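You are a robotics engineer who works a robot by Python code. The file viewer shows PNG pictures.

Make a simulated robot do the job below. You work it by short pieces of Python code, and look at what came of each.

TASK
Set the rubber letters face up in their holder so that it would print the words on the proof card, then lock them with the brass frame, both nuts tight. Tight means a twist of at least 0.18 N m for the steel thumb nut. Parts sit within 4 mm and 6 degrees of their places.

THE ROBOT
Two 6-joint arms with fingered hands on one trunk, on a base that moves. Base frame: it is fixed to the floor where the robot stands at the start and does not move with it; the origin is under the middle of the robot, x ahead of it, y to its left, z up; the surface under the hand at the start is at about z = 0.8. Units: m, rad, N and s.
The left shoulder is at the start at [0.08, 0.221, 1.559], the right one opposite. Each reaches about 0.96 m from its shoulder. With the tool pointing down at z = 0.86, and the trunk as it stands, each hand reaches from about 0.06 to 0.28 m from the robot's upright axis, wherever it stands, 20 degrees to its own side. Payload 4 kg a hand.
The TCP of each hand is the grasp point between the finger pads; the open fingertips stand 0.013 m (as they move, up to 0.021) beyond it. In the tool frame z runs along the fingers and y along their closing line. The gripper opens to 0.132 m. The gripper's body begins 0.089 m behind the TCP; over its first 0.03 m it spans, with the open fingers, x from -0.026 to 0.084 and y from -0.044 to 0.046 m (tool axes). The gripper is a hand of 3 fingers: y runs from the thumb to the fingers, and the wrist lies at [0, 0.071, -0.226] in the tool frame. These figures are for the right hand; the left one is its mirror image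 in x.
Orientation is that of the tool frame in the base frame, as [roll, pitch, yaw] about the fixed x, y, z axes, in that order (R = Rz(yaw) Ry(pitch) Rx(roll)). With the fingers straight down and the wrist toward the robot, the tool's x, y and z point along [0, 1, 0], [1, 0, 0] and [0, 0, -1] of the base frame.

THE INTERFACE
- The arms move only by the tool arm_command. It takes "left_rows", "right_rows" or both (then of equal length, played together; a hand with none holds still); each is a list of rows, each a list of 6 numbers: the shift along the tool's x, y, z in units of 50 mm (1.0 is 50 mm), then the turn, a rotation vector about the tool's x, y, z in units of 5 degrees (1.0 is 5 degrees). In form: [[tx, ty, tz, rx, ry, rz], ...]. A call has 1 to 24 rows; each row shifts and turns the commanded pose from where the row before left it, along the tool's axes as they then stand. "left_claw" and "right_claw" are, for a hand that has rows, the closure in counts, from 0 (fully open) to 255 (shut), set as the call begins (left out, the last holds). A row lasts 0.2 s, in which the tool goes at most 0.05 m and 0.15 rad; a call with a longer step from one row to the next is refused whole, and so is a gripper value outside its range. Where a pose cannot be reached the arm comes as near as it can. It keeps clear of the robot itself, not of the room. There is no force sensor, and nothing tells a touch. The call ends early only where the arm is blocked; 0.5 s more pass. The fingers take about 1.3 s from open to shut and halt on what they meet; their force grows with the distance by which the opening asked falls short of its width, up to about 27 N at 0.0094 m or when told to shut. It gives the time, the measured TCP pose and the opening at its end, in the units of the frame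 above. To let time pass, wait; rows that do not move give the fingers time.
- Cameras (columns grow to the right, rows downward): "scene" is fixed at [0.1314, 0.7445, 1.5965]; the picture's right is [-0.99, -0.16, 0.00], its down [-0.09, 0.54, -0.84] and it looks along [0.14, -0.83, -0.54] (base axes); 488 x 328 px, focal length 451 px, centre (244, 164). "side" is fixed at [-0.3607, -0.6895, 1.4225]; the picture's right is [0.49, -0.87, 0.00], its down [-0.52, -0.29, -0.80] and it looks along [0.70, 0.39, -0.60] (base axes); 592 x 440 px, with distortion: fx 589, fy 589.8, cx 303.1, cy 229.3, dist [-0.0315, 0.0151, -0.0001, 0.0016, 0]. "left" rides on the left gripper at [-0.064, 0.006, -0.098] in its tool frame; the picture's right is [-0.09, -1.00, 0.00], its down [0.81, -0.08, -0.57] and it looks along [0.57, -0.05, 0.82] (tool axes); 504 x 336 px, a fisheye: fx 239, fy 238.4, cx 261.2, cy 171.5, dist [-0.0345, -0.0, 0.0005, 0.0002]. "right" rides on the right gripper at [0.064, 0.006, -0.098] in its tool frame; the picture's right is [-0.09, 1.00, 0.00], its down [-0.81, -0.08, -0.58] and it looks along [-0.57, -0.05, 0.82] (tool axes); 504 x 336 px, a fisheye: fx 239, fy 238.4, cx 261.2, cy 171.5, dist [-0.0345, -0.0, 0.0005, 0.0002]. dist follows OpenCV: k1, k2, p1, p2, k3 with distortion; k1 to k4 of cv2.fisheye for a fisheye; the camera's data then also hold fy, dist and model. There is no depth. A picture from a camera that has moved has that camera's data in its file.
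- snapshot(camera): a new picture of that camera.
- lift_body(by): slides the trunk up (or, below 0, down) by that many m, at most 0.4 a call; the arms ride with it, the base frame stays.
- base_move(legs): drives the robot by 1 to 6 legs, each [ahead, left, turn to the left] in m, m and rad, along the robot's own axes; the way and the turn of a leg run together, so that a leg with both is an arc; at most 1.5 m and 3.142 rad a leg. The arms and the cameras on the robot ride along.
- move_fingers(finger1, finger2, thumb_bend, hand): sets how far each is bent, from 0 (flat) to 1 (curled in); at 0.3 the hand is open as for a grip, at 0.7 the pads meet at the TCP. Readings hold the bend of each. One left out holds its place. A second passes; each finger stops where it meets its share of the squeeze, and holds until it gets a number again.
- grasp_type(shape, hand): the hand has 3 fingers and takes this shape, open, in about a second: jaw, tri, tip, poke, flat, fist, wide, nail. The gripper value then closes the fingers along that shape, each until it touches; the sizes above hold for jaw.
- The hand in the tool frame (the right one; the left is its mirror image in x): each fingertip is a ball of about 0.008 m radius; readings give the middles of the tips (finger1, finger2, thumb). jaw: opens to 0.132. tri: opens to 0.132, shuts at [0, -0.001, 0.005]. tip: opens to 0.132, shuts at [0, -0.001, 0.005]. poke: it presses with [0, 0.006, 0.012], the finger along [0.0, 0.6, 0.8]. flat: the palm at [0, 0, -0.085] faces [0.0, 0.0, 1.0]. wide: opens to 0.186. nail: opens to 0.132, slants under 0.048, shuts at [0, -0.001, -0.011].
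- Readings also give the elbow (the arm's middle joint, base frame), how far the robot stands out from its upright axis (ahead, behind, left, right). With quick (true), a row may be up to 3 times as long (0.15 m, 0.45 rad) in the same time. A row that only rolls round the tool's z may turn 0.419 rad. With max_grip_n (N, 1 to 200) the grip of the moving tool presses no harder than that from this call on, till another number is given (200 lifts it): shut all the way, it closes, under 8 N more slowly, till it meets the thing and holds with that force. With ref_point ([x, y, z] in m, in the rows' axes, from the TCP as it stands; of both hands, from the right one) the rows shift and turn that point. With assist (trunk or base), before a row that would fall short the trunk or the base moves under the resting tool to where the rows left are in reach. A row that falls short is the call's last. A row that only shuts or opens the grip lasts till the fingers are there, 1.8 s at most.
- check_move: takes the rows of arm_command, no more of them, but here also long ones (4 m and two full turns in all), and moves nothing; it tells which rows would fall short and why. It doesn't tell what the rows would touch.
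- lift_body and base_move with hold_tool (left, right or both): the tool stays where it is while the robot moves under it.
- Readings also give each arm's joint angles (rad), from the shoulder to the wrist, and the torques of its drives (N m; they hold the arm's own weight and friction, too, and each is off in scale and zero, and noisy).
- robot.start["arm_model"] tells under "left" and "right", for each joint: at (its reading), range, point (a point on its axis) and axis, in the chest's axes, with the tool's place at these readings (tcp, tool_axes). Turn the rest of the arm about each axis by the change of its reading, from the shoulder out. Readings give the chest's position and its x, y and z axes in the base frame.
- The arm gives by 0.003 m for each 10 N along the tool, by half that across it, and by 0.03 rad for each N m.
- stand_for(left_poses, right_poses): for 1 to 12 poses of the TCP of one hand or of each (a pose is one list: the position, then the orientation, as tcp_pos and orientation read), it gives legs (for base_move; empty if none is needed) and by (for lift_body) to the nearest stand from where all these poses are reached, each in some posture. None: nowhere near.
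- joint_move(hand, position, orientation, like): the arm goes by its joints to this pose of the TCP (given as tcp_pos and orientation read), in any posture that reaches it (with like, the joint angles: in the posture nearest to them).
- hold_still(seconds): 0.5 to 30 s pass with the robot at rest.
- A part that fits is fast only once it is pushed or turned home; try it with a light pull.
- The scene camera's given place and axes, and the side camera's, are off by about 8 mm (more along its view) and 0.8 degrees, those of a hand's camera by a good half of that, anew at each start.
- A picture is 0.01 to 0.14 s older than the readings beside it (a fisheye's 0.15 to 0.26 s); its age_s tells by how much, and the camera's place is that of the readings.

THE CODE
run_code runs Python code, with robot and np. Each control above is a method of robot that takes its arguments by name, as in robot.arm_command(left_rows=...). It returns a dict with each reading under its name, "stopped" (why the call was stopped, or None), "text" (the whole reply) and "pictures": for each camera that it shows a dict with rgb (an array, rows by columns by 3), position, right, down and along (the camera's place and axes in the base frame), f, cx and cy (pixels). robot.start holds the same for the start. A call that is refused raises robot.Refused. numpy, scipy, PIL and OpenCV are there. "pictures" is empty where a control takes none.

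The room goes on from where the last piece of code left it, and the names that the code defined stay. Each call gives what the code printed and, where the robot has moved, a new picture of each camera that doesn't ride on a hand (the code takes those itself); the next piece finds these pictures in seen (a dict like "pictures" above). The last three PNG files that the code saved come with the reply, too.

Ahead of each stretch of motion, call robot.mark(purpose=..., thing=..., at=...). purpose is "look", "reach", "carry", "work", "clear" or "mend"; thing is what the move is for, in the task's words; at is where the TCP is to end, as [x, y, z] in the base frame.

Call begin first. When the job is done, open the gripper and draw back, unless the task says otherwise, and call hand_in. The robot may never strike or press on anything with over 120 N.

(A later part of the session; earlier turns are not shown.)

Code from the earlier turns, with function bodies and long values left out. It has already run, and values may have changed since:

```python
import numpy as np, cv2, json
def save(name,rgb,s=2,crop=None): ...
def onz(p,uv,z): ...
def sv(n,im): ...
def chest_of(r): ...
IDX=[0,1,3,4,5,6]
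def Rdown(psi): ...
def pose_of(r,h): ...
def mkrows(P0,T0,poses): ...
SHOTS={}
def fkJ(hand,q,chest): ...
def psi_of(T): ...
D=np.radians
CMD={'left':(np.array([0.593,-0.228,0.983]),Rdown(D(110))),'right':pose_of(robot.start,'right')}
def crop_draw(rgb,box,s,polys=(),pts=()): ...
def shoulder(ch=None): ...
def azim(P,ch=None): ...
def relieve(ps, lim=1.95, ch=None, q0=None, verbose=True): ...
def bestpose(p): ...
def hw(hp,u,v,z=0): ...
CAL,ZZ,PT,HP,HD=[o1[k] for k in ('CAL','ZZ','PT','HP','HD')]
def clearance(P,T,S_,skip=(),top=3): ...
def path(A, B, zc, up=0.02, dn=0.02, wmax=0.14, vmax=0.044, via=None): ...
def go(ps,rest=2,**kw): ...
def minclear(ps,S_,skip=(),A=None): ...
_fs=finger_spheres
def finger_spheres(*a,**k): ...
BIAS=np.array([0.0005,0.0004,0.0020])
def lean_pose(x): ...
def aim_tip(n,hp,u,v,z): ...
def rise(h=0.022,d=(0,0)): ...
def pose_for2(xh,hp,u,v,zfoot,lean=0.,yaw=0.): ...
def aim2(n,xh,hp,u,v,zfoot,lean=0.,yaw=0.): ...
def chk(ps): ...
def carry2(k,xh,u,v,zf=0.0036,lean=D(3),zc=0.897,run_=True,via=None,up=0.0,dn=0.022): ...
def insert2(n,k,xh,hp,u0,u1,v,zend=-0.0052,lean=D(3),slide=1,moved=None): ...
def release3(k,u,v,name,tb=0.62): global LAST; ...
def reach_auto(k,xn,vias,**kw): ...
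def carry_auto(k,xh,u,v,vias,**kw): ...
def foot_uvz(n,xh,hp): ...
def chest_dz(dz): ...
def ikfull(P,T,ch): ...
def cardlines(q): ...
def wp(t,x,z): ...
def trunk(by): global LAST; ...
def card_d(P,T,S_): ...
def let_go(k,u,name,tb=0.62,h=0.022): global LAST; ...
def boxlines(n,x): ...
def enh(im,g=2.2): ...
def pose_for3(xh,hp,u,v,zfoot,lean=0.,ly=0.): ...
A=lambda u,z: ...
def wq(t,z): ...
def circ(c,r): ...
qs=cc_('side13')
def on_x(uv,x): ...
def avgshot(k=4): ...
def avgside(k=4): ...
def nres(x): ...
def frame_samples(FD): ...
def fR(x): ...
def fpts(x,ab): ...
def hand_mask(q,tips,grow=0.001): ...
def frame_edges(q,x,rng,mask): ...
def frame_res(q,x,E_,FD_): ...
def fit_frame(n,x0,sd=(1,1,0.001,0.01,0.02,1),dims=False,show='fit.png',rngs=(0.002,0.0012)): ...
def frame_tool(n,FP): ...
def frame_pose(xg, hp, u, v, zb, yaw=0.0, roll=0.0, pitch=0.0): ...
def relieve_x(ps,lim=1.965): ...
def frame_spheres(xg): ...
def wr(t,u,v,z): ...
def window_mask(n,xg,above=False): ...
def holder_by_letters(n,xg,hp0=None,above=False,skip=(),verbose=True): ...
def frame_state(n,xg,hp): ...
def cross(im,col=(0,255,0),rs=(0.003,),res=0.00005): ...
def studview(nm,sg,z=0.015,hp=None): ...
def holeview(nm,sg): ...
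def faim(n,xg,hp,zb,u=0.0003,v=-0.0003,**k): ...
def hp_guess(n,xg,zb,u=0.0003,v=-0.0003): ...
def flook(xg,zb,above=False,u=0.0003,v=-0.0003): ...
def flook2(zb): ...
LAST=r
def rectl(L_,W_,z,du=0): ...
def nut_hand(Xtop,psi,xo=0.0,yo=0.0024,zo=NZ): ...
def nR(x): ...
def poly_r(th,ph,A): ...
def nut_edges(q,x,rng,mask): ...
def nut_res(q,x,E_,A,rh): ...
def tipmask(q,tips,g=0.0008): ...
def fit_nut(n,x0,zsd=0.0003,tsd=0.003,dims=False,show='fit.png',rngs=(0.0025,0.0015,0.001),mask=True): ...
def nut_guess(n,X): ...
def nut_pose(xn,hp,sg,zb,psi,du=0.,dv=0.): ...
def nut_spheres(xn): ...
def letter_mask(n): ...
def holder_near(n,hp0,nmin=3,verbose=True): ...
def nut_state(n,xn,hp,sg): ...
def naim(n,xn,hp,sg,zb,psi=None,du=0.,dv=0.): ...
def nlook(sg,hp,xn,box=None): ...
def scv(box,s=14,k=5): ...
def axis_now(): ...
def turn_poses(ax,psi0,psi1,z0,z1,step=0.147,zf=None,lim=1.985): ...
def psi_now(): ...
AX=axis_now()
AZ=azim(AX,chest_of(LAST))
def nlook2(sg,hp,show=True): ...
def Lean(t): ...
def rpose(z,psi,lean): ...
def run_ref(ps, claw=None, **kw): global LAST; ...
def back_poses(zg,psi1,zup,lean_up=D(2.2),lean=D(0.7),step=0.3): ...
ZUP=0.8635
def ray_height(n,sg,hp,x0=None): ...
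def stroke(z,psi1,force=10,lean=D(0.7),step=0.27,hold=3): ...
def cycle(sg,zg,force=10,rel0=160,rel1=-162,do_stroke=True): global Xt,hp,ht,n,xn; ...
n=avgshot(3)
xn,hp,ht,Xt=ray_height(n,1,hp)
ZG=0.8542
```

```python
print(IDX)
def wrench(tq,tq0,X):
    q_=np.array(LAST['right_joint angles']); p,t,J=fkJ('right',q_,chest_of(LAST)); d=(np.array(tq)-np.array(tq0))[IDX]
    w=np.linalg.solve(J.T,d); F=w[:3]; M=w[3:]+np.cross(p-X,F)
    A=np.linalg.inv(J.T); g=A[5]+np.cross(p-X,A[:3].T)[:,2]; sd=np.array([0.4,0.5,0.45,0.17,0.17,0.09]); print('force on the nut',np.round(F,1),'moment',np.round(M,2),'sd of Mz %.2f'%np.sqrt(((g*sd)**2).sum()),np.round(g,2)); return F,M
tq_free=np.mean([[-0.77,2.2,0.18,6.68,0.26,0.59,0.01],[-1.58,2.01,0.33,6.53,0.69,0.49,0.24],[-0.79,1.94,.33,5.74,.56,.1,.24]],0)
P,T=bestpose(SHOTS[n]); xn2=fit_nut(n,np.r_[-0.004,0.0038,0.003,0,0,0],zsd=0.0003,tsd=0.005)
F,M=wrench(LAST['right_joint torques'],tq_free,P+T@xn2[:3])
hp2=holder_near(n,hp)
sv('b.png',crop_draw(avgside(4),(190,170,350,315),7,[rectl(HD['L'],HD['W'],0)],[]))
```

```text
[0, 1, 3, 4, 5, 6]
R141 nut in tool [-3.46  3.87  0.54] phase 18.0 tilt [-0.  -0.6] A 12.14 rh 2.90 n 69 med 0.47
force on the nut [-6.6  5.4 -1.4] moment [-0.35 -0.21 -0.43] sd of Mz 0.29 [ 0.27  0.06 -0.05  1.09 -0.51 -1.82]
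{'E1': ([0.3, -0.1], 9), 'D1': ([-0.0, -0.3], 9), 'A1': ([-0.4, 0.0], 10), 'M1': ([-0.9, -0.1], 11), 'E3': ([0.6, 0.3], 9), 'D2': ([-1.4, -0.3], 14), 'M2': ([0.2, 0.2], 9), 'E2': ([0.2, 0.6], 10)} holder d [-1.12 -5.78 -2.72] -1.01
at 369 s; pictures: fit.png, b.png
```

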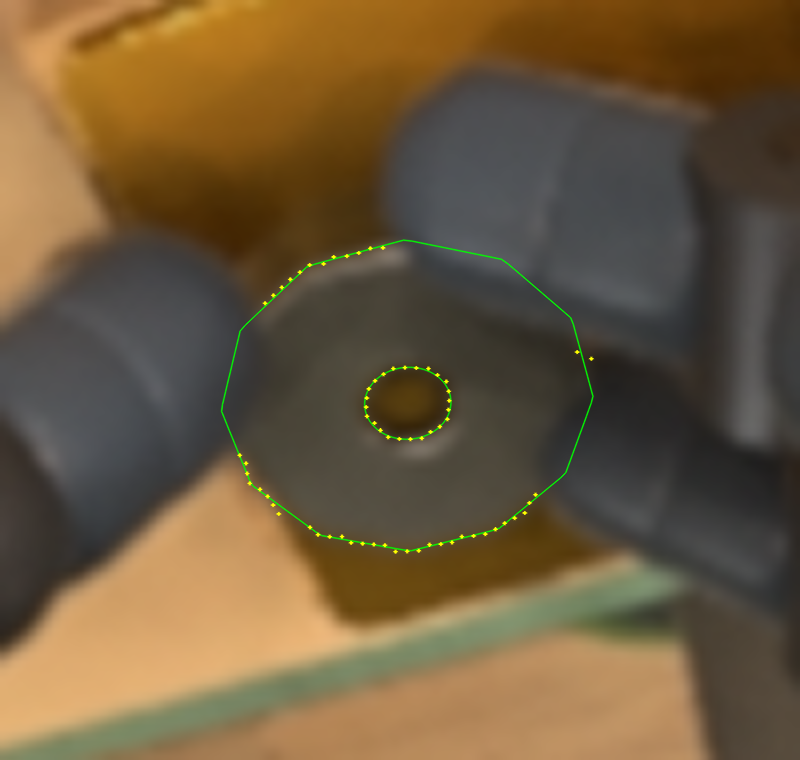

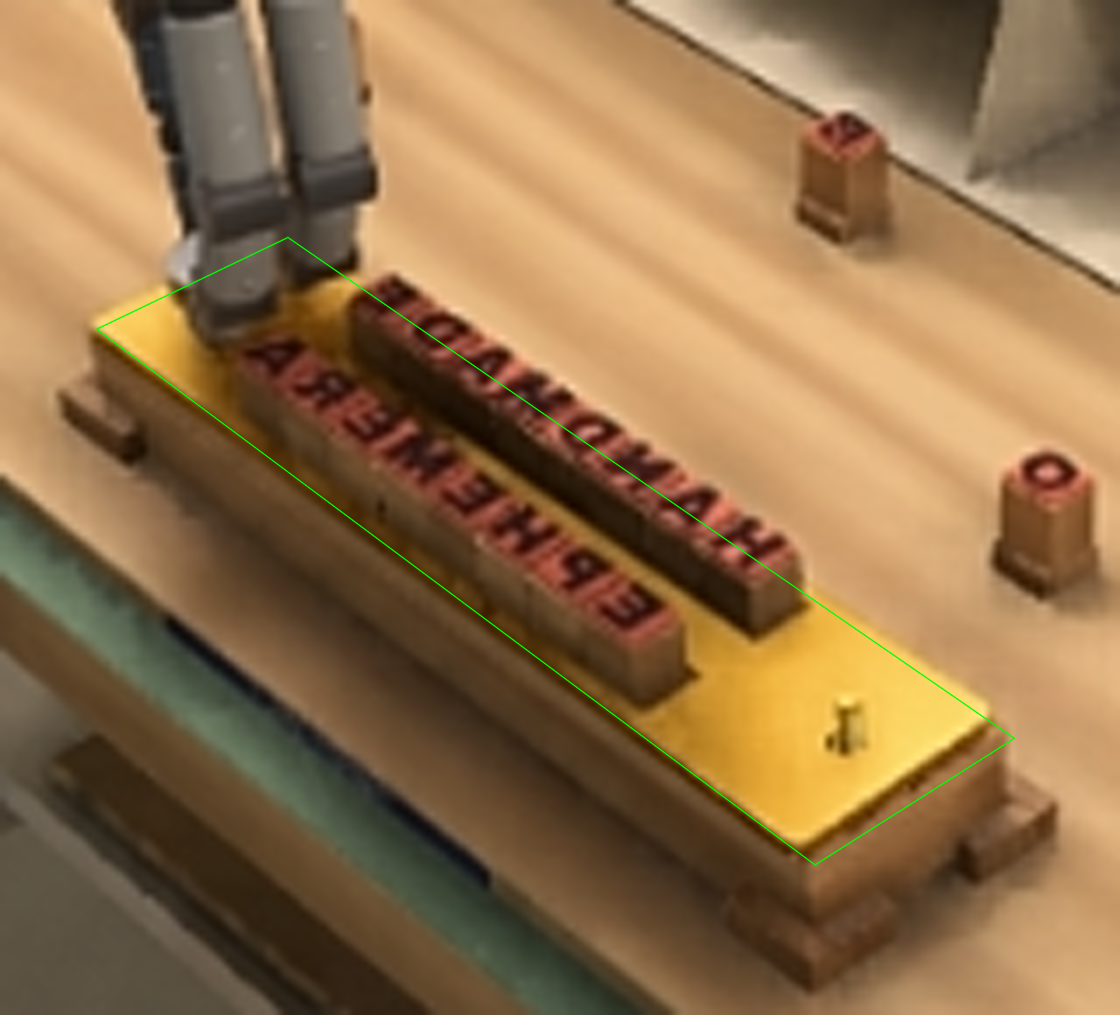

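```python
for psi in range(-110,200,20):
    P,T=rpose(0.857,D(psi),0); q_,e=ikfull(P,T,chest_of(LAST)); p,t,J=fkJ('right',q_,chest_of(LAST)); A=np.linalg.inv(J.T); g=A[5]; print(psi,'sd Mz %.2f'%np.sqrt(((g*[0.4,0.5,0.45,0.17,0.17,0.09])**2).sum()),np.round(g,2))
ps=[CMD['right']]+back_poses(0.8542,D(-4),ZUP,step=0.27,lean=0.)
run_ref(ps,claw=196)
n=avgshot(4); xn,hp,ht,Xt=ray_height(n,1,HP); hp=holder_near(n,hp); save('right.png',SHOTS[n]['rgb'],2)
sv('b.png',crop_draw(avgside(4),(190,170,350,315),7,[rectl(HD['L'],HD['W'],0)],[]))
```

```text
-110 sd Mz 0.22 [ 0.2   0.12 -0.1   0.52 -0.69 -1.26]
-90 sd Mz 0.19 [ 0.11  0.16 -0.14  0.12 -0.72 -0.9 ]
-70 sd Mz 0.18 [ 0.02  0.18 -0.17 -0.08 -0.66 -0.75]
-50 sd Mz 0.17 [-0.06  0.18 -0.18 -0.22 -0.56 -0.72]
-30 sd Mz 0.17 [-0.11  0.16 -0.17 -0.34 -0.45 -0.73]
-10 sd Mz 0.16 [-0.15  0.12 -0.14 -0.44 -0.33 -0.78]
10 sd Mz 0.15 [-0.17  0.08 -0.09 -0.53 -0.19 -0.83]
30 sd Mz 0.14 [-0.18  0.02 -0.02 -0.57 -0.05 -0.85]
50 sd Mz 0.15 [-0.18 -0.04  0.05 -0.56  0.09 -0.85]
70 sd Mz 0.15 [-0.17 -0.09  0.11 -0.5   0.24 -0.81]
90 sd Mz 0.16 [-0.14 -0.14  0.16 -0.41  0.37 -0.76]
110 sd Mz 0.17 [-0.1  -0.17  0.18 -0.3   0.49 -0.72]
130 sd Mz 0.18 [-0.04 -0.18  0.18 -0.18  0.59 -0.72]
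150 sd Mz 0.18 [ 0.04 -0.18  0.17 -0.03  0.68 -0.78]
170 sd Mz 0.19 [ 0.14 -0.15  0.13  0.22  0.72 -0.98]
190 sd Mz 0.24 [ 0.23 -0.1   0.08  0.71  0.63 -1.45]
t 373.0 stopped None cmd [ 0.282  -0.1723  0.8542] -4.0 err mm [0.6 0.2 3.8] deg [0.07 0.2  0.29] w 0.0309 tq [-0.93, 8.26, 0.01, 4.96, 0.36, -0.56, 0.11]
R142 nut in tool [0.83 2.5  1.95] phase 17.4 tilt [ 1.1 -2.5] A 12.10 rh 3.15 n 120 med 0.54
   top height 17.73 (miss 0.07) in tool [1.99 2.52 0.12] world phase 8.8
{'A2': ([-0.0, 0.0], 9), 'E1': ([0.3, 0.0], 7), 'R': ([-0.1, 0.2], 12), 'D1': ([0.3, -0.2], 8), 'E3': ([-0.3, 0.4], 10), 'A1': ([0.5, -0.0], 9), 'M2': ([-0.9, -0.1], 10), 'M1': ([-0.1, -0.2], 10)} holder d [2.7  0.36 0.58] 0.38
at 373 s; pictures: scene, side, fit.png, right.png, b.png
```

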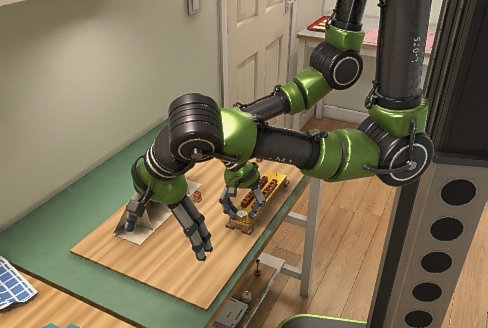

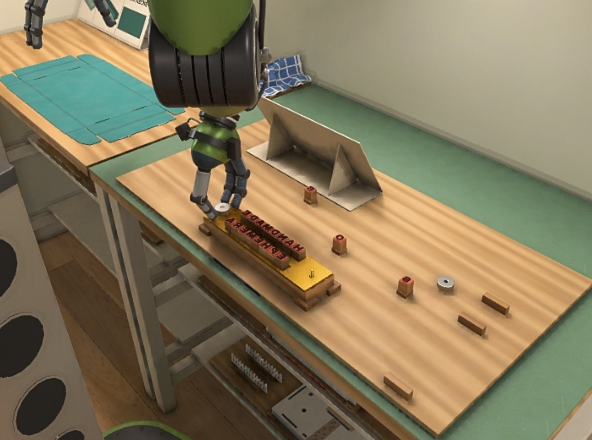

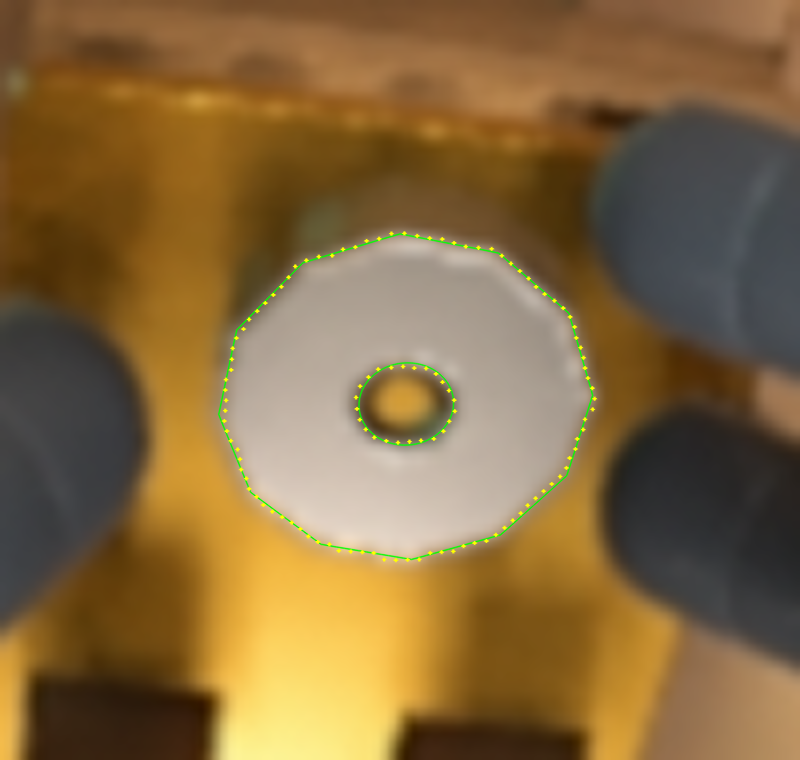

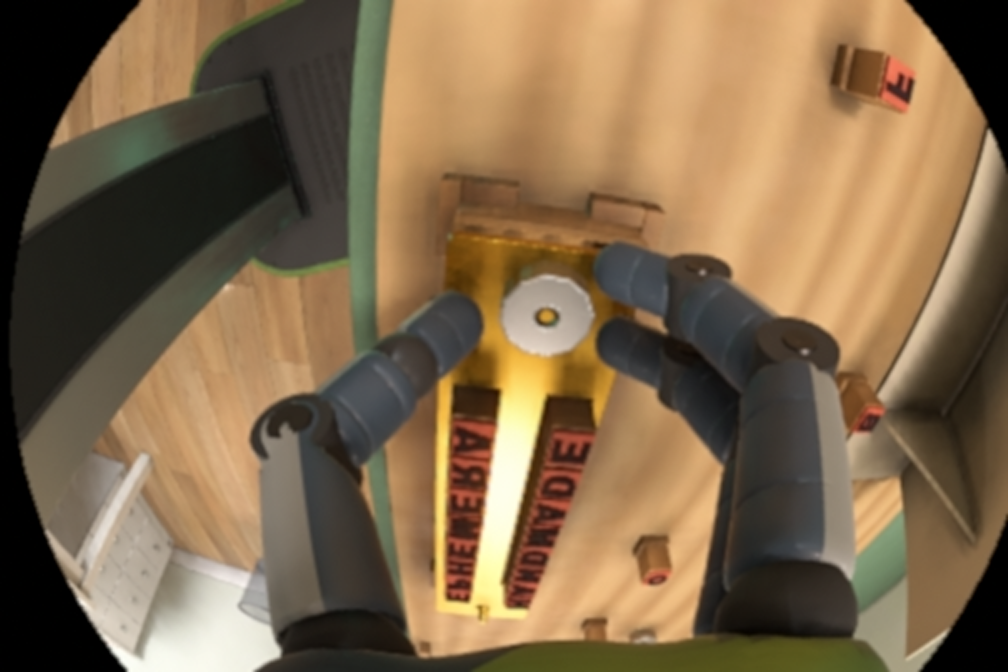

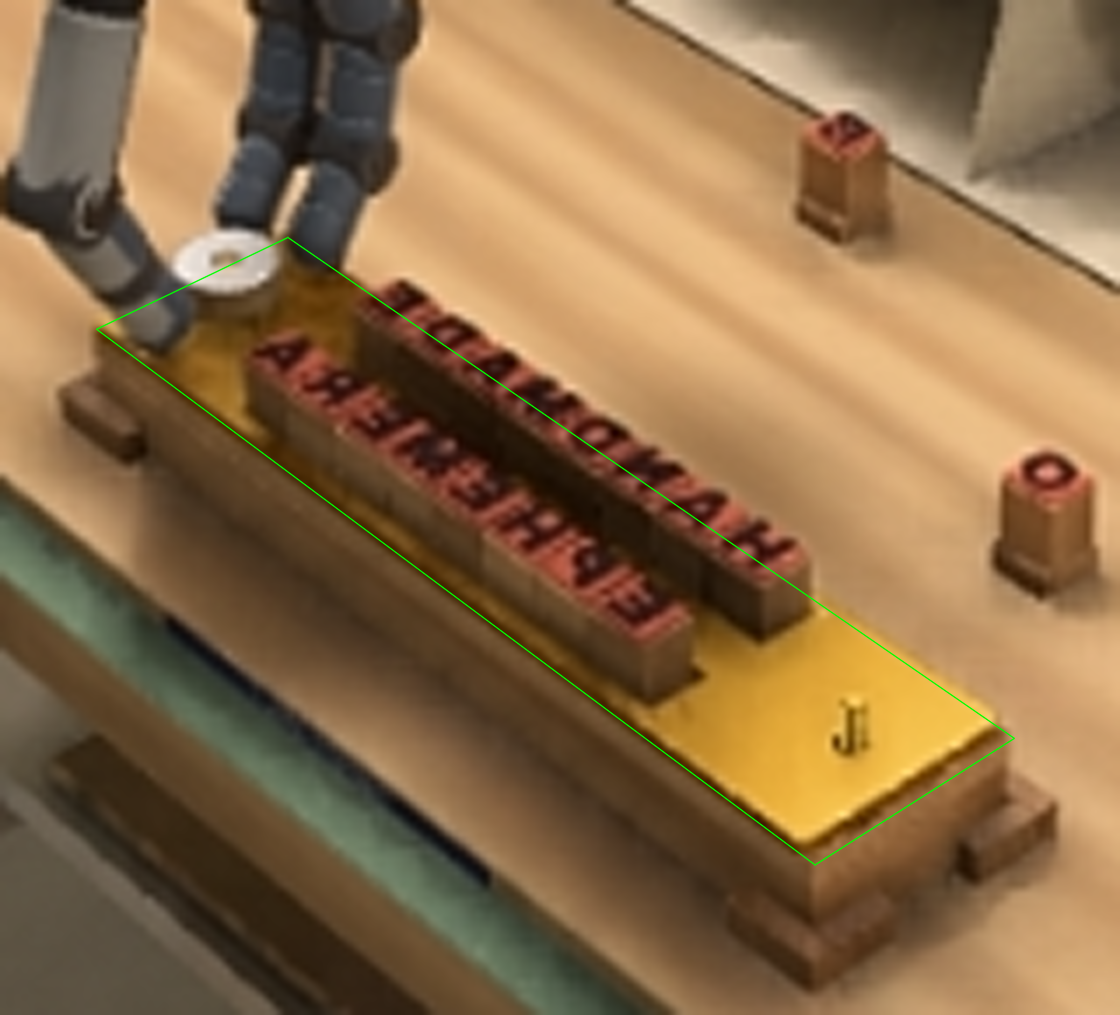

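```python
import inspect
print(CMD, AX, np.degrees(AZ))
print(LAST['text'])
```

```text
{'left': (array([0.353 , 0.1885, 1.077 ]), array([[-0.25881905, -0.96592583,  0.        ],
       [-0.96592583,  0.25881905,  0.        ],
       [-0.        ,  0.        , -1.        ]])), 'right': (array([ 0.28201372, -0.17234787,  0.8542    ]), array([[ 0.06975647,  0.99756405,  0.        ],
       [ 0.99756405, -0.06975647,  0.        ],
       [ 0.        ,  0.        , -1.        ]]))} [ 0.28331055 -0.17243855  0.85890749] 36.496845543675114
time_s: 373.0
left_tcp_pos: [0.3566, 0.1865, 1.0773]
left_orientation: [-3.138, 0.004, -1.834]
left_grip_width: 0.1318
left_shape: jaw
left_bend: [0.3, 0.3, 0.3]
left_fingertips: [[-0.0121, 0.0745, 0.005], [0.0122, 0.0746, 0.0044], [0.0005, -0.075, 0.0038]]
left_joint angles: [0.466, -0.237, 0.0, 2.183, 0.45, -1.4, 2.463]
left_joint torques: [1.24, 4.52, 0.08, 7.09, 0.39, 0.39, -0.05]
left_elbow: [-0.013, 0.0572, 1.2143]
right_tcp_pos: [0.2826, -0.1721, 0.858]
right_orientation: [-3.138, -0.001, 1.506]
right_grip_width: 0.0309
right_shape: jaw
right_bend: [0.61, 0.61, 0.6]
right_fingertips: [[0.0125, 0.0229, 0.005], [-0.0112, 0.0227, 0.0052], [0.0001, -0.0242, 0.0044]]
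right_joint angles: [-0.527, 0.031, 0.0, 1.265, 0.387, -1.883, 0.6]
right_joint torques: [-0.93, 8.26, 0.01, 4.96, 0.36, -0.56, 0.11]
right_elbow: [0.0772, -0.3369, 1.2113]
right joints allow a turn about the tool's z of: [2.269, -3.665]
trunk travel left (down, up): [-0.839, 0.001]
robot x, y, heading: [-0.0449, -0.1402, -0.003]
stands out: [0.488, 0.29, 0.42, 0.318]
chest position: [-0.0432, -0.1412, 1.5873]
chest axes: [[1.0, -0.0014, -0.0016], [0.0014, 1.0, -0.0006], [0.0016, 0.0006, 1.0]]
at 373 s; pictures: none, as the robot has not moved
```

```python
tq_free=[-0.93,8.26,0.01,4.96,0.36,-0.56,0.11]
robot.mark(purpose='work',thing='steel thumb nut',at=[0.282,-0.1723,0.858])
stroke(0.8542,D(-17),force=22,lean=0.,step=0.08,hold=4)
print(LAST['right_fingertips'])
Xw=hw(HP,0.11,0,0.010)
wrench(LAST['right_joint torques'],tq_free,Xw)
n=avgshot(3); xn,hp,ht,Xt=ray_height(n,1,hp); print(np.round(hp,4),np.round(HP,4))
save('right.png',SHOTS[n]['rgb'],2)
```

```text
8 rows, clear [('holder', 3.2), ('stud1', 5.0), ('@E1', 19.0)]
t 375.4 stopped None cmd [ 0.2821 -0.1721  0.8542] -17.0 err mm [0.8 0.7 2.7] deg [-0.07  0.18  0.68] w 0.0172 tq [0.48, 7.03, 0.7, 5.84, 0.17, -0.5, 0.48]
[[0.0128, 0.0133, 0.005], [-0.0126, 0.0166, 0.005], [-0.0002, -0.0162, 0.0029]]
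force on the nut [-4.  -5.8  5.6] moment [ 0.97 -1.33 -0.7 ] sd of Mz 0.16 [-0.14  0.13 -0.14 -0.41 -0.37 -0.77]
R143 nut in tool [ 1.    2.98 -0.63] phase 13.0 tilt [-0.1 -0.3] A 12.10 rh 3.24 n 69 med 0.80
   top height 17.21 (miss 0.50) in tool [0.42 2.97 0.27] world phase 0.7
[ 0.2495 -0.2758  0.8393 -0.3313] [ 0.2502 -0.2774  0.8395 -0.3185]
at 375 s; pictures: scene, side, fit.png, right.png
```

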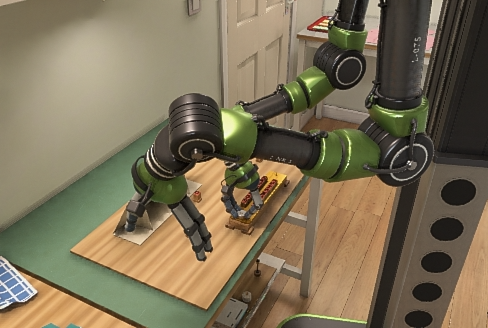

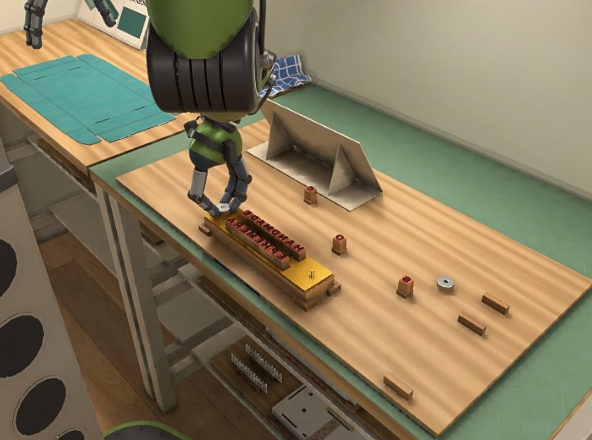

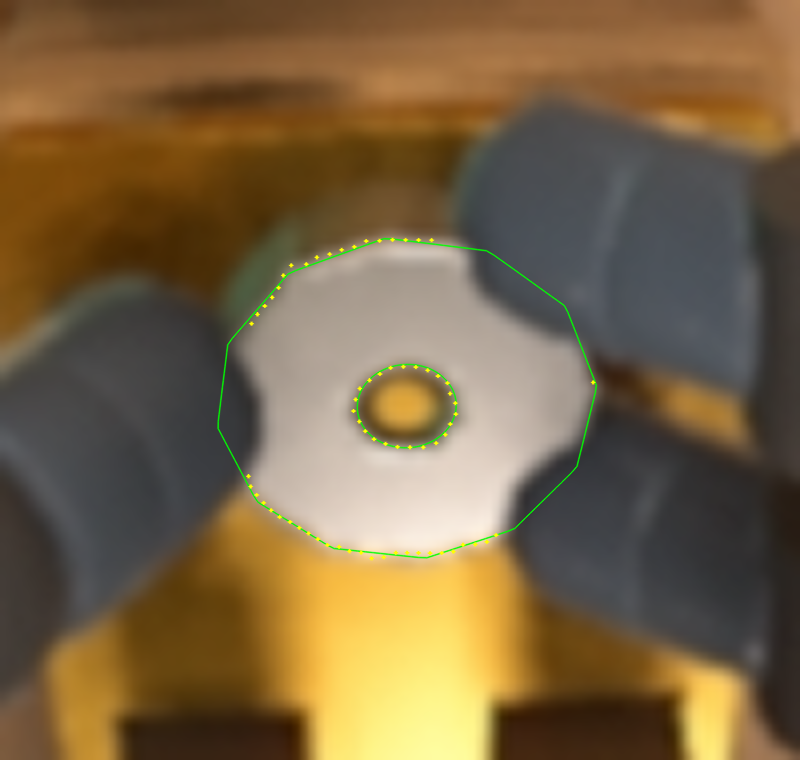

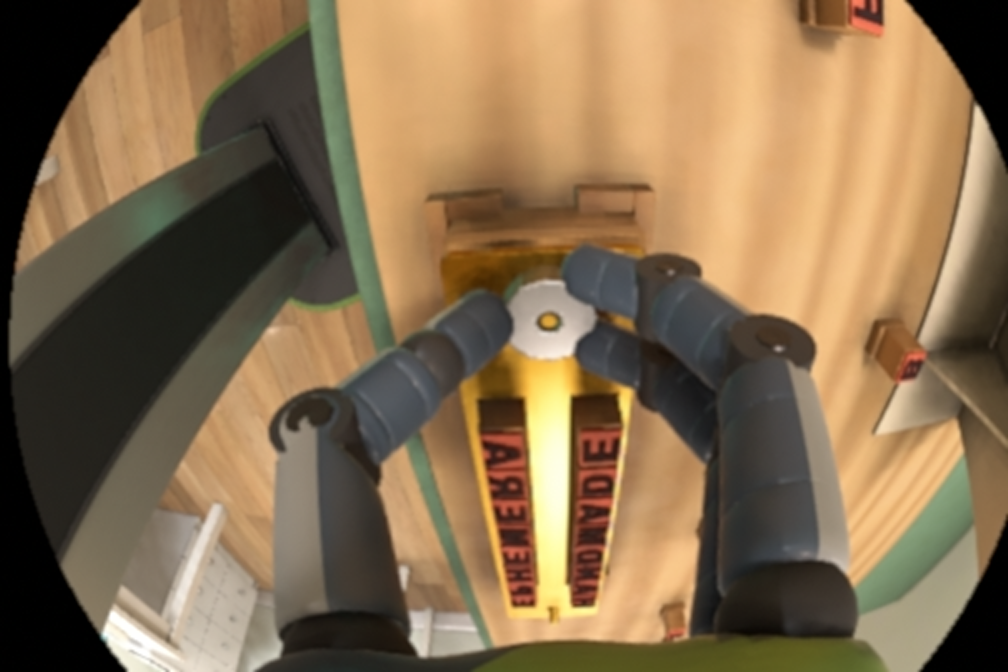

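```python
stroke(0.8542,D(-27),force=22,lean=0.,step=0.06,hold=0)
print(LAST['right_fingertips'])
wrench(LAST['right_joint torques'],tq_free,Xw)
n=avgshot(3); xn,hp,ht,Xt=ray_height(n,1,hp); print(np.round(hp,4),np.round(HP,4))
save('right.png',SHOTS[n]['rgb'],2)
```

```text
4 rows, clear [('holder', 3.2), ('stud1', 5.1), ('@E1', 15.5)]
t 376.6 stopped None cmd [ 0.2822 -0.1718  0.8542] -27.0 err mm [0.9 1.  2.4] deg [-0.19  0.13  0.43] w 0.0173 tq [-0.15, 5.04, -0.14, 5.21, 0.39, -0.37, 0.56]
[[0.0128, 0.0133, 0.005], [-0.0121, 0.017, 0.0048], [-0.0002, -0.0162, 0.0029]]
force on the nut [-8.2 -5.2  4.9] moment [ 0.95 -2.2  -1.02] sd of Mz 0.16 [-0.12  0.14 -0.16 -0.36 -0.43 -0.74]
R144 nut in tool [ 1.05  3.23 -1.61] phase 8.9 tilt [-0.2 -0.2] A 12.11 rh 3.17 n 70 med 0.42
   top height 17.32 (miss 0.67) in tool [ 0.15  3.22 -0.23] world phase 24.5
[ 0.2499 -0.2761  0.8393 -0.3295] [ 0.2502 -0.2774  0.8395 -0.3185]
at 377 s; pictures: scene, side, fit.png, right.png
```

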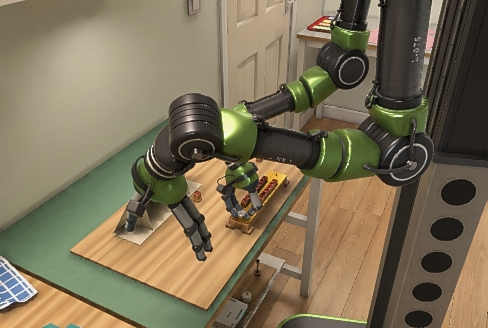

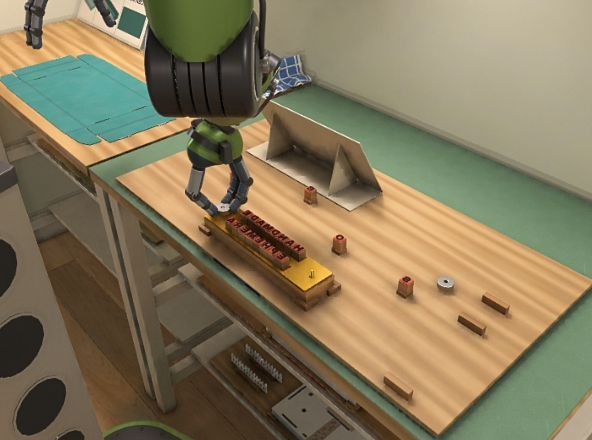

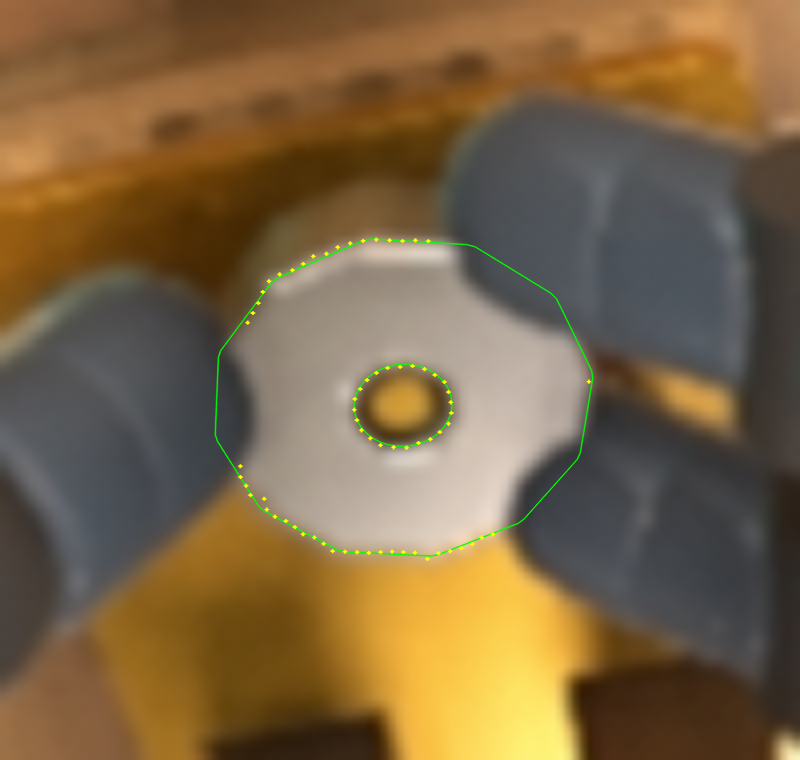

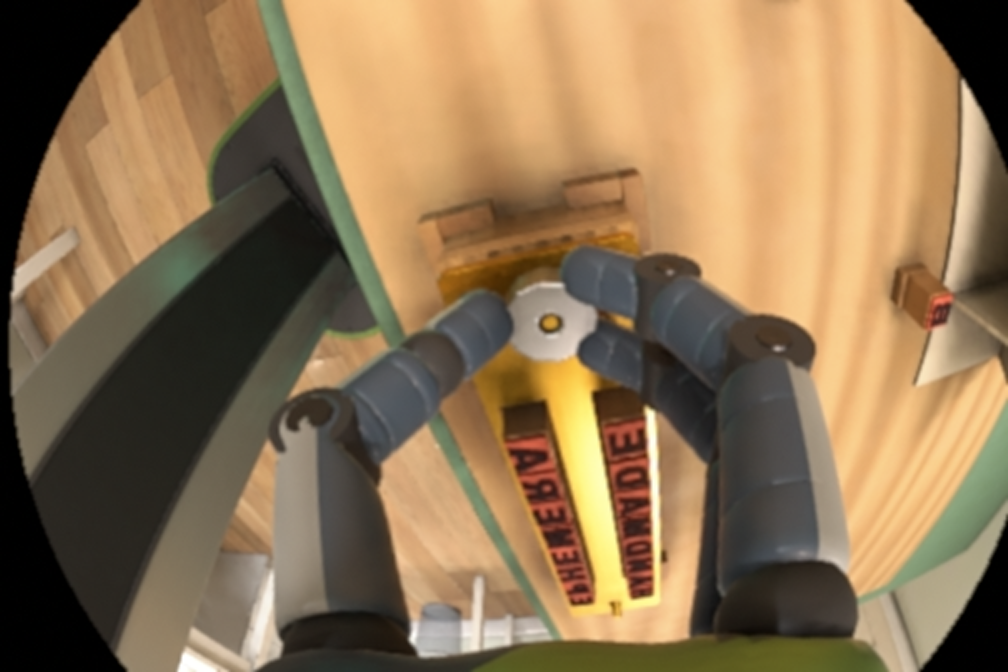

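```python
tq_load=list(LAST['right_joint torques']); Pl,Tl=pose_of(LAST,'right')
robot.mark(purpose='clear',thing='steel thumb nut',at=[0.282,-0.172,0.858])
run_ref([CMD['right']]*2,claw=196)
print(LAST['right_fingertips'])
wrench(tq_load,LAST['right_joint torques'],Xw)
n=avgshot(3); xn,hp,ht,Xt=ray_height(n,1,hp); print(np.round(hp,4),np.round(HP,4))
save('right.png',SHOTS[n]['rgb'],2)
```

```text
t 378.5 stopped None cmd [ 0.2822 -0.1718  0.8542] -27.0 err mm [0.4 0.5 2.5] deg [-0.21  0.21 -0.15] w 0.0287 tq [-0.01, 6.88, 0.48, 4.84, 0.58, -0.37, 0.16]
[[0.0114, 0.0212, 0.0043], [-0.0123, 0.0211, 0.0057], [0.0006, -0.021, 0.0028]]
force on the nut [-6.1 -1.8  4.3] moment [-0.03 -1.61 -0.53] sd of Mz 0.16 [-0.11  0.14 -0.15 -0.36 -0.44 -0.74]
R145 nut in tool [ 1.59  3.48 -0.85] phase 4.9 tilt [-0.1 -1.6] A 12.10 rh 3.15 n 110 med 0.52
   top height 17.07 (miss 0.45) in tool [1.   3.48 0.06] world phase 28.0
[ 0.2503 -0.2761  0.8394 -0.3256] [ 0.2502 -0.2774  0.8395 -0.3185]
at 379 s; pictures: scene, side, fit.png, right.png
```

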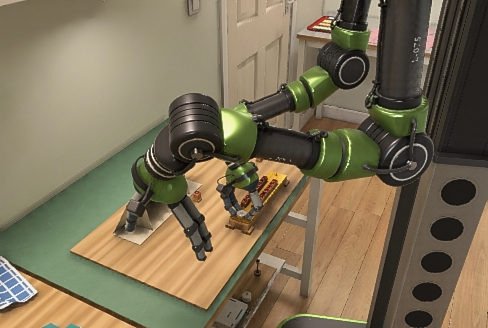

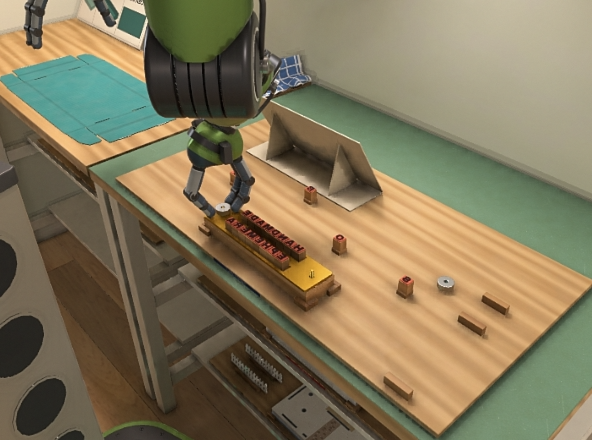

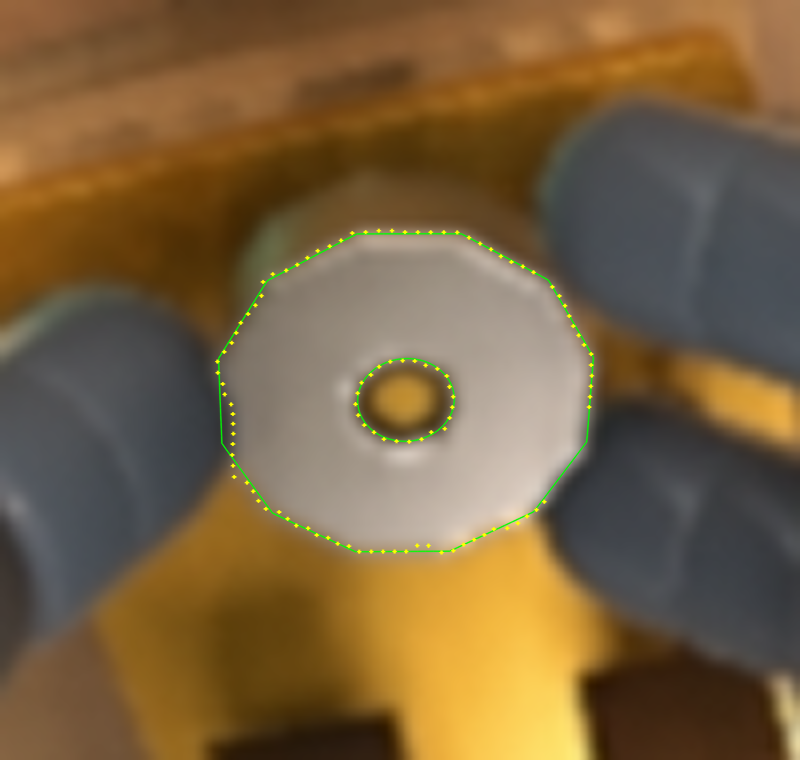

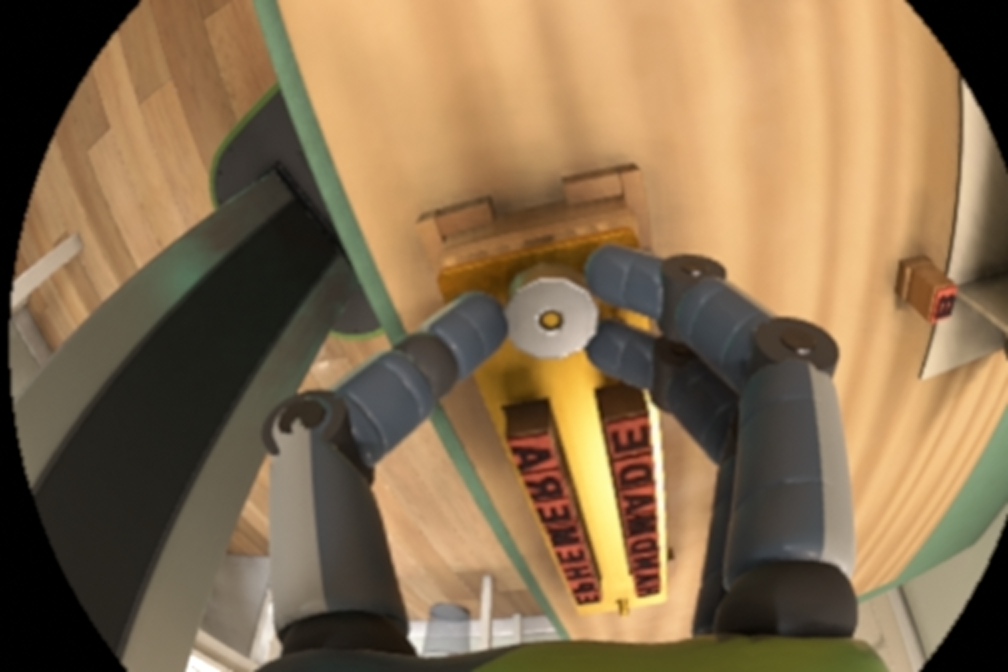

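```python
ch=chest_of(LAST); XR=hw(HP,-0.11,0,0); azR=azim(XR,ch); print(XR,np.degrees(azR),shoulder(ch),np.degrees(azim(PT['n2'],ch)),np.linalg.norm((PT['n2']-shoulder(ch))[:2]))
for z in (0.8542,0.859,0.8635,0.885):
    o=[]
    for rel in (160,120,80,40,0,-40,-80,-120,-162):
        q,e=ikfull(np.r_[XR[:2],z],Rdown(azR+D(rel)),ch); o.append(np.round(np.r_[q,e*1000],2))
    print(z); print(np.array(o))
P0,T0=CMD['right']
ps=[(P0+[0,0,0.03],T0),(np.array([0.28,-0.38,0.885]),Rdown(azR+D(30))),(np.r_[XR[:2],0.885],Rdown(azR+D(100))),(np.r_[XR[:2],0.859],Rdown(azR+D(160)))]+[(np.r_[XR[:2],0.859],Rdown(azR+D(r))) for r in np.arange(140,-170,-20)]
print(robot.check_move(right_rows=mkrows(P0,T0,ps))['text'])
```

```text
[ 0.21576748 -0.38185934  0.83947425] -7.2570825265609695 [ 0.03159578 -0.35840661  1.58631727] -33.82816150227794 0.350582549816307
0.8542
[[-0.09 -0.59  0.    1.74 -0.61 -0.63 -2.17  0.  ]
 [-0.27 -0.49  0.    1.7  -0.75 -1.21 -1.42  0.  ]
 [-0.22 -0.38  0.    1.63 -0.59 -1.63 -0.97  0.  ]
 [-0.07 -0.29  0.    1.57 -0.33 -1.89 -0.51  0.  ]
 [ 0.12 -0.26  0.    1.54  0.   -1.98  0.    0.  ]
 [ 0.31 -0.29  0.    1.57  0.34 -1.89  0.52  0.  ]
 [ 0.46 -0.38  0.    1.63  0.6  -1.63  0.98  0.  ]
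 [ 0.51 -0.49  0.    1.7   0.75 -1.2   1.43  0.  ]
 [ 0.3  -0.59  0.    1.74  0.57 -0.59  2.26  0.  ]]
0.859
[[-0.08 -0.59  0.    1.76 -0.6  -0.64 -2.19  0.  ]
 [-0.27 -0.5   0.    1.71 -0.74 -1.22 -1.43  0.  ]
 [-0.22 -0.38  0.    1.65 -0.59 -1.64 -0.98  0.  ]
 [-0.07 -0.3   0.    1.59 -0.33 -1.9  -0.52  0.  ]
 [ 0.12 -0.27  0.    1.56  0.   -1.99  0.    0.  ]
 [ 0.31 -0.3   0.    1.59  0.34 -1.9   0.52  0.  ]
 [ 0.46 -0.38  0.    1.65  0.6  -1.64  0.99  0.  ]
 [ 0.51 -0.5   0.    1.71  0.75 -1.21  1.44  0.  ]
 [ 0.3  -0.6   0.    1.76  0.56 -0.6   2.28  0.  ]]
0.8635
[[-0.08 -0.6   0.    1.78 -0.6  -0.65 -2.2   0.  ]
 [-0.27 -0.5   0.    1.73 -0.74 -1.23 -1.44  0.  ]
 [-0.22 -0.39  0.    1.66 -0.59 -1.65 -0.99  0.  ]
 [-0.07 -0.3   0.    1.6  -0.34 -1.91 -0.52  0.  ]
 [ 0.12 -0.27  0.    1.58  0.   -2.01  0.    0.  ]
 [ 0.31 -0.3   0.    1.6   0.34 -1.91  0.53  0.  ]
 [ 0.46 -0.39  0.    1.66  0.6  -1.65  0.99  0.  ]
 [ 0.51 -0.5   0.    1.73  0.75 -1.22  1.45  0.  ]
 [ 0.3  -0.6   0.    1.78  0.56 -0.61  2.29  0.  ]]
0.885
[[-0.08 -0.63  0.    1.86 -0.56 -0.69 -2.25  0.  ]
 [-0.27 -0.53  0.    1.81 -0.73 -1.27 -1.48  0.  ]
 [-0.22 -0.41  0.    1.74 -0.6  -1.7  -1.02  0.  ]
 [-0.07 -0.32  0.    1.68 -0.34 -1.97 -0.54  0.  ]
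 [ 0.12 -0.29  0.    1.66  0.   -2.07  0.    0.  ]
 [ 0.31 -0.32  0.    1.68  0.35 -1.97  0.55  0.  ]
 [ 0.46 -0.41  0.    1.74  0.6  -1.7   1.03  0.  ]
 [ 0.51 -0.53  0.    1.81  0.73 -1.26  1.49  0.  ]
 [ 0.3  -0.63  0.    1.86  0.52 -0.66  2.33  0.  ]]
right hand would fall short: row 2, 3, 18, 19, 20 (row 2: joint 5 at its end (1 is at the shoulder); short by 0.134 m and 0.559 rad; no clear posture reaches the last pose from here; it does with the base 0.071 m ahead and 0.071 to the left; it does with the tool turned by [-0.14, -0.227, 0.0] rad about the base axes; with assist the robot looks for a place from which the rows are in reach)
right fingertips at the last pose, as now bent (base frame): [[0.199, -0.398, 0.858], [0.193, -0.375, 0.857], [0.237, -0.377, 0.858]]
at 379 s; pictures: scene, side
```

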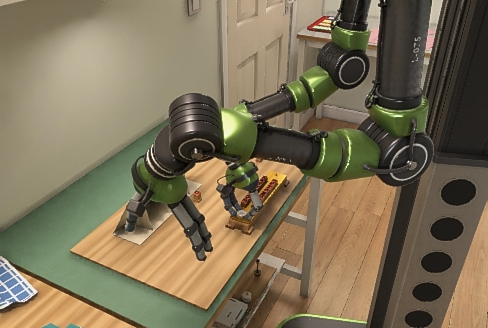

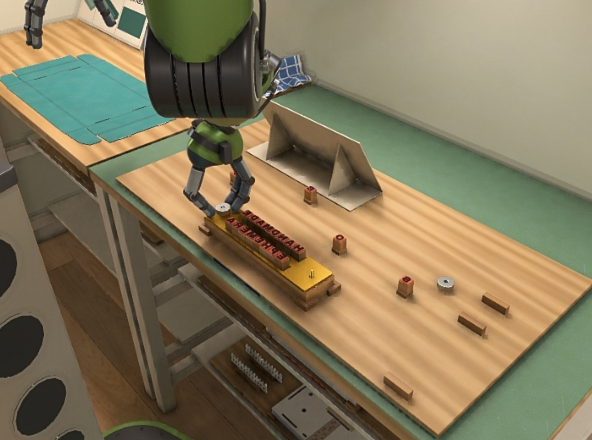

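```python
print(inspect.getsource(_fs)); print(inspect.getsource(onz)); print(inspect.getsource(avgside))
s_=avgside() if False else None
print(type(qs), [k for k in qs] if isinstance(qs,dict) else '')
for px in [(483,296),(507,306),(459,316),(485,327),(445,281)]:
    print(px,np.round(onz(qs,np.array([px],float),0.823),4))
for psi in range(-20,130,15):
    P,T=nut_hand(PT['n2'],D(psi)); q,e=ikfull(P-BIAS,T,ch)
    print(psi,clearance(P,T,finger_spheres(0.0242,0.0229),skip=('n2',)),np.round(q,2),round(e,4))
```

```text
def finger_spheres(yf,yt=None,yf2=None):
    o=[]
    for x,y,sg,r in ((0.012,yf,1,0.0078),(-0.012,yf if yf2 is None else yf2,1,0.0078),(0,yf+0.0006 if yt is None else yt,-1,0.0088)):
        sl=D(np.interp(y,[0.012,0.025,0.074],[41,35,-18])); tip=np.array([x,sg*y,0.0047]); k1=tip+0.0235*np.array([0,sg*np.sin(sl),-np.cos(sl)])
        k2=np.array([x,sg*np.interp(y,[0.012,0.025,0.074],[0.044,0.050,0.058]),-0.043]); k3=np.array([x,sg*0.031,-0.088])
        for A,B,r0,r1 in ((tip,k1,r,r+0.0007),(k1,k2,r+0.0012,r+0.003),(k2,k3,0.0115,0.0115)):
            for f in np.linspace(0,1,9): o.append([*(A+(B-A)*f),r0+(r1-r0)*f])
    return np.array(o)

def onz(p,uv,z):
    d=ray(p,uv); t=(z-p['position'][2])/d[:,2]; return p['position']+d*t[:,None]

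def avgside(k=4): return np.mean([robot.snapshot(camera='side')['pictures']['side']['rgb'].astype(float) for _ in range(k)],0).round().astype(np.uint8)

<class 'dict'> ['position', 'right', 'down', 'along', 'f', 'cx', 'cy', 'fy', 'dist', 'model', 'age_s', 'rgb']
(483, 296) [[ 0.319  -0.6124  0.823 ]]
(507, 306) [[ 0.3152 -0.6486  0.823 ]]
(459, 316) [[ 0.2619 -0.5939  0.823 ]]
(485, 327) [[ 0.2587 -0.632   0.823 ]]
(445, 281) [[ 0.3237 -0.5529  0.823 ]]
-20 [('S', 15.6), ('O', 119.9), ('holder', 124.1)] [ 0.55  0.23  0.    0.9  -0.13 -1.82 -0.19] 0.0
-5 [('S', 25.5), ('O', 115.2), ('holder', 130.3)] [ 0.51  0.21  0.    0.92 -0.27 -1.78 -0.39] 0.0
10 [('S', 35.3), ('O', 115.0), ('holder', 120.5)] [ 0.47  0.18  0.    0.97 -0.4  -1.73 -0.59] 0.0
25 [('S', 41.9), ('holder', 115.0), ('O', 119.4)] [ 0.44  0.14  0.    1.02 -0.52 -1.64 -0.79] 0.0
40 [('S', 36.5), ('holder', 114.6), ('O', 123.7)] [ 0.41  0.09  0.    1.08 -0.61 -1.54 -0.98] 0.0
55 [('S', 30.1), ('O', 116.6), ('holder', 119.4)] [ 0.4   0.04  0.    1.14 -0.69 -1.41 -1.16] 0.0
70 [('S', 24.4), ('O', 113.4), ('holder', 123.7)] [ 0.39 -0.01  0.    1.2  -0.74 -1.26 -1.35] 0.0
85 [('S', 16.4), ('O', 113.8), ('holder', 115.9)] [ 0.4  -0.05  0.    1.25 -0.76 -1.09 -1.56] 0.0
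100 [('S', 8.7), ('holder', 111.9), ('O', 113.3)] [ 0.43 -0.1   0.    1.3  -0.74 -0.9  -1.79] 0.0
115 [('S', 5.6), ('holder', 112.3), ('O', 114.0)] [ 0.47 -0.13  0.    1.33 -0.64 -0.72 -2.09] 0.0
at 379 s; pictures: none, as the robot has not moved
```

```python
A=CMD['right']; P,T=nut_hand(PT['n2']+[0,0,0.024],D(62)); B=(P-BIAS,T)
ps=relieve(path(A,B,0.88,up=0.024,dn=0.008))
print(len(ps),minclear(ps[2:],finger_spheres(0.0242,0.0229),A=ps[1]),minclear(ps[:2],finger_spheres(0.0242,0.0229)),chk(ps))
for p in ps: print(np.round(p[0],3),round(np.degrees(psi_of(p[1]))))
```

```text
15 rows; lean max 8.4 end 0.0 elbow min 1.28 j6 -1.95..-1.40 |j7| 1.32 err 0.0000
15 [('@M1', 6.3), ('@D2', 6.3), ('@A1', 6.7), ('@D1', 7.4)] [('holder', 6.0), ('stud1', 12.7), ('@E1', 14.7), ('@A2', 28.5)] every row is in reach
[ 0.282 -0.172  0.863] -27
[ 0.282 -0.172  0.878] -27
[ 0.285 -0.204  0.882] -20
[ 0.289 -0.237  0.882] -12
[ 0.292 -0.269  0.882] -5
[ 0.295 -0.302  0.882] 3
[ 0.299 -0.334  0.882] 11
[ 0.302 -0.366  0.882] 18
[ 0.305 -0.399  0.882] 26
[ 0.309 -0.431  0.882] 33
[ 0.312 -0.464  0.882] 41
[ 0.315 -0.496  0.882] 48
[ 0.318 -0.528  0.882] 56
[ 0.321 -0.556  0.856] 62
[ 0.321 -0.556  0.848] 62
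at 379 s; pictures: scene, side
```

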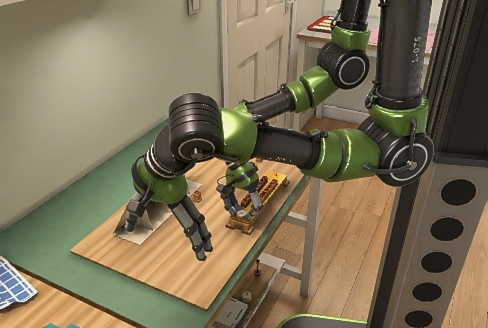

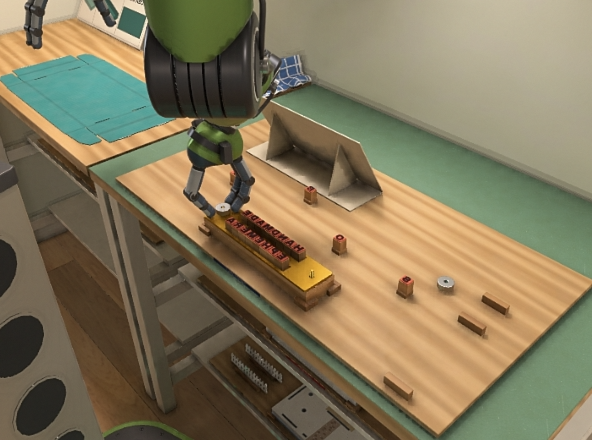

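```python
ps=relieve(path(A,B,0.889,up=0.032,dn=0.012))
print(len(ps),minclear(ps[2:],finger_spheres(0.0242,0.0229),A=ps[1]),chk(ps))
robot.mark(purpose='reach',thing='steel thumb nut',at=np.round(PT['n2']+[0,0,0.003],4).tolist())
go(ps)
n=avgshot(3); xn=fit_nut(n,nut_guess(n,PT['n2']),zsd=0.00002,tsd=0.0005)
P,T=bestpose(SHOTS[n]); Xn=P+T@xn[:3]; print(np.round(Xn,4),np.round(PT['n2'],4))
save('right.png',SHOTS[n]['rgb'],2)
```

```text
15 rows; lean max 10.0 end 0.0 elbow min 1.28 j6 -1.95..-1.40 |j7| 1.32 err 0.0000
15 [('@M1', 14.7), ('@D2', 14.7), ('@A1', 15.2), ('@D1', 15.7)] every row is in reach
t 382.5 stopped None cmd [ 0.3212 -0.5561  0.8485] 62.0 err mm [-0.3 -0.6  4.7] deg [ 0.05 -0.22 -0.11] w 0.03 q [0.391, -0.026, 0.0, 1.314, -0.703, -1.415, -1.312] trunk 0.001
R146 nut in tool [-1.05  4.19 29.02] phase 17.1 tilt [0.1 0.1] A 12.28 rh 3.17 n 119 med 0.78
[ 0.3236 -0.5539  0.8238] [ 0.3228 -0.5536  0.8238]
at 382 s; pictures: scene, side, fit.png, right.png
```

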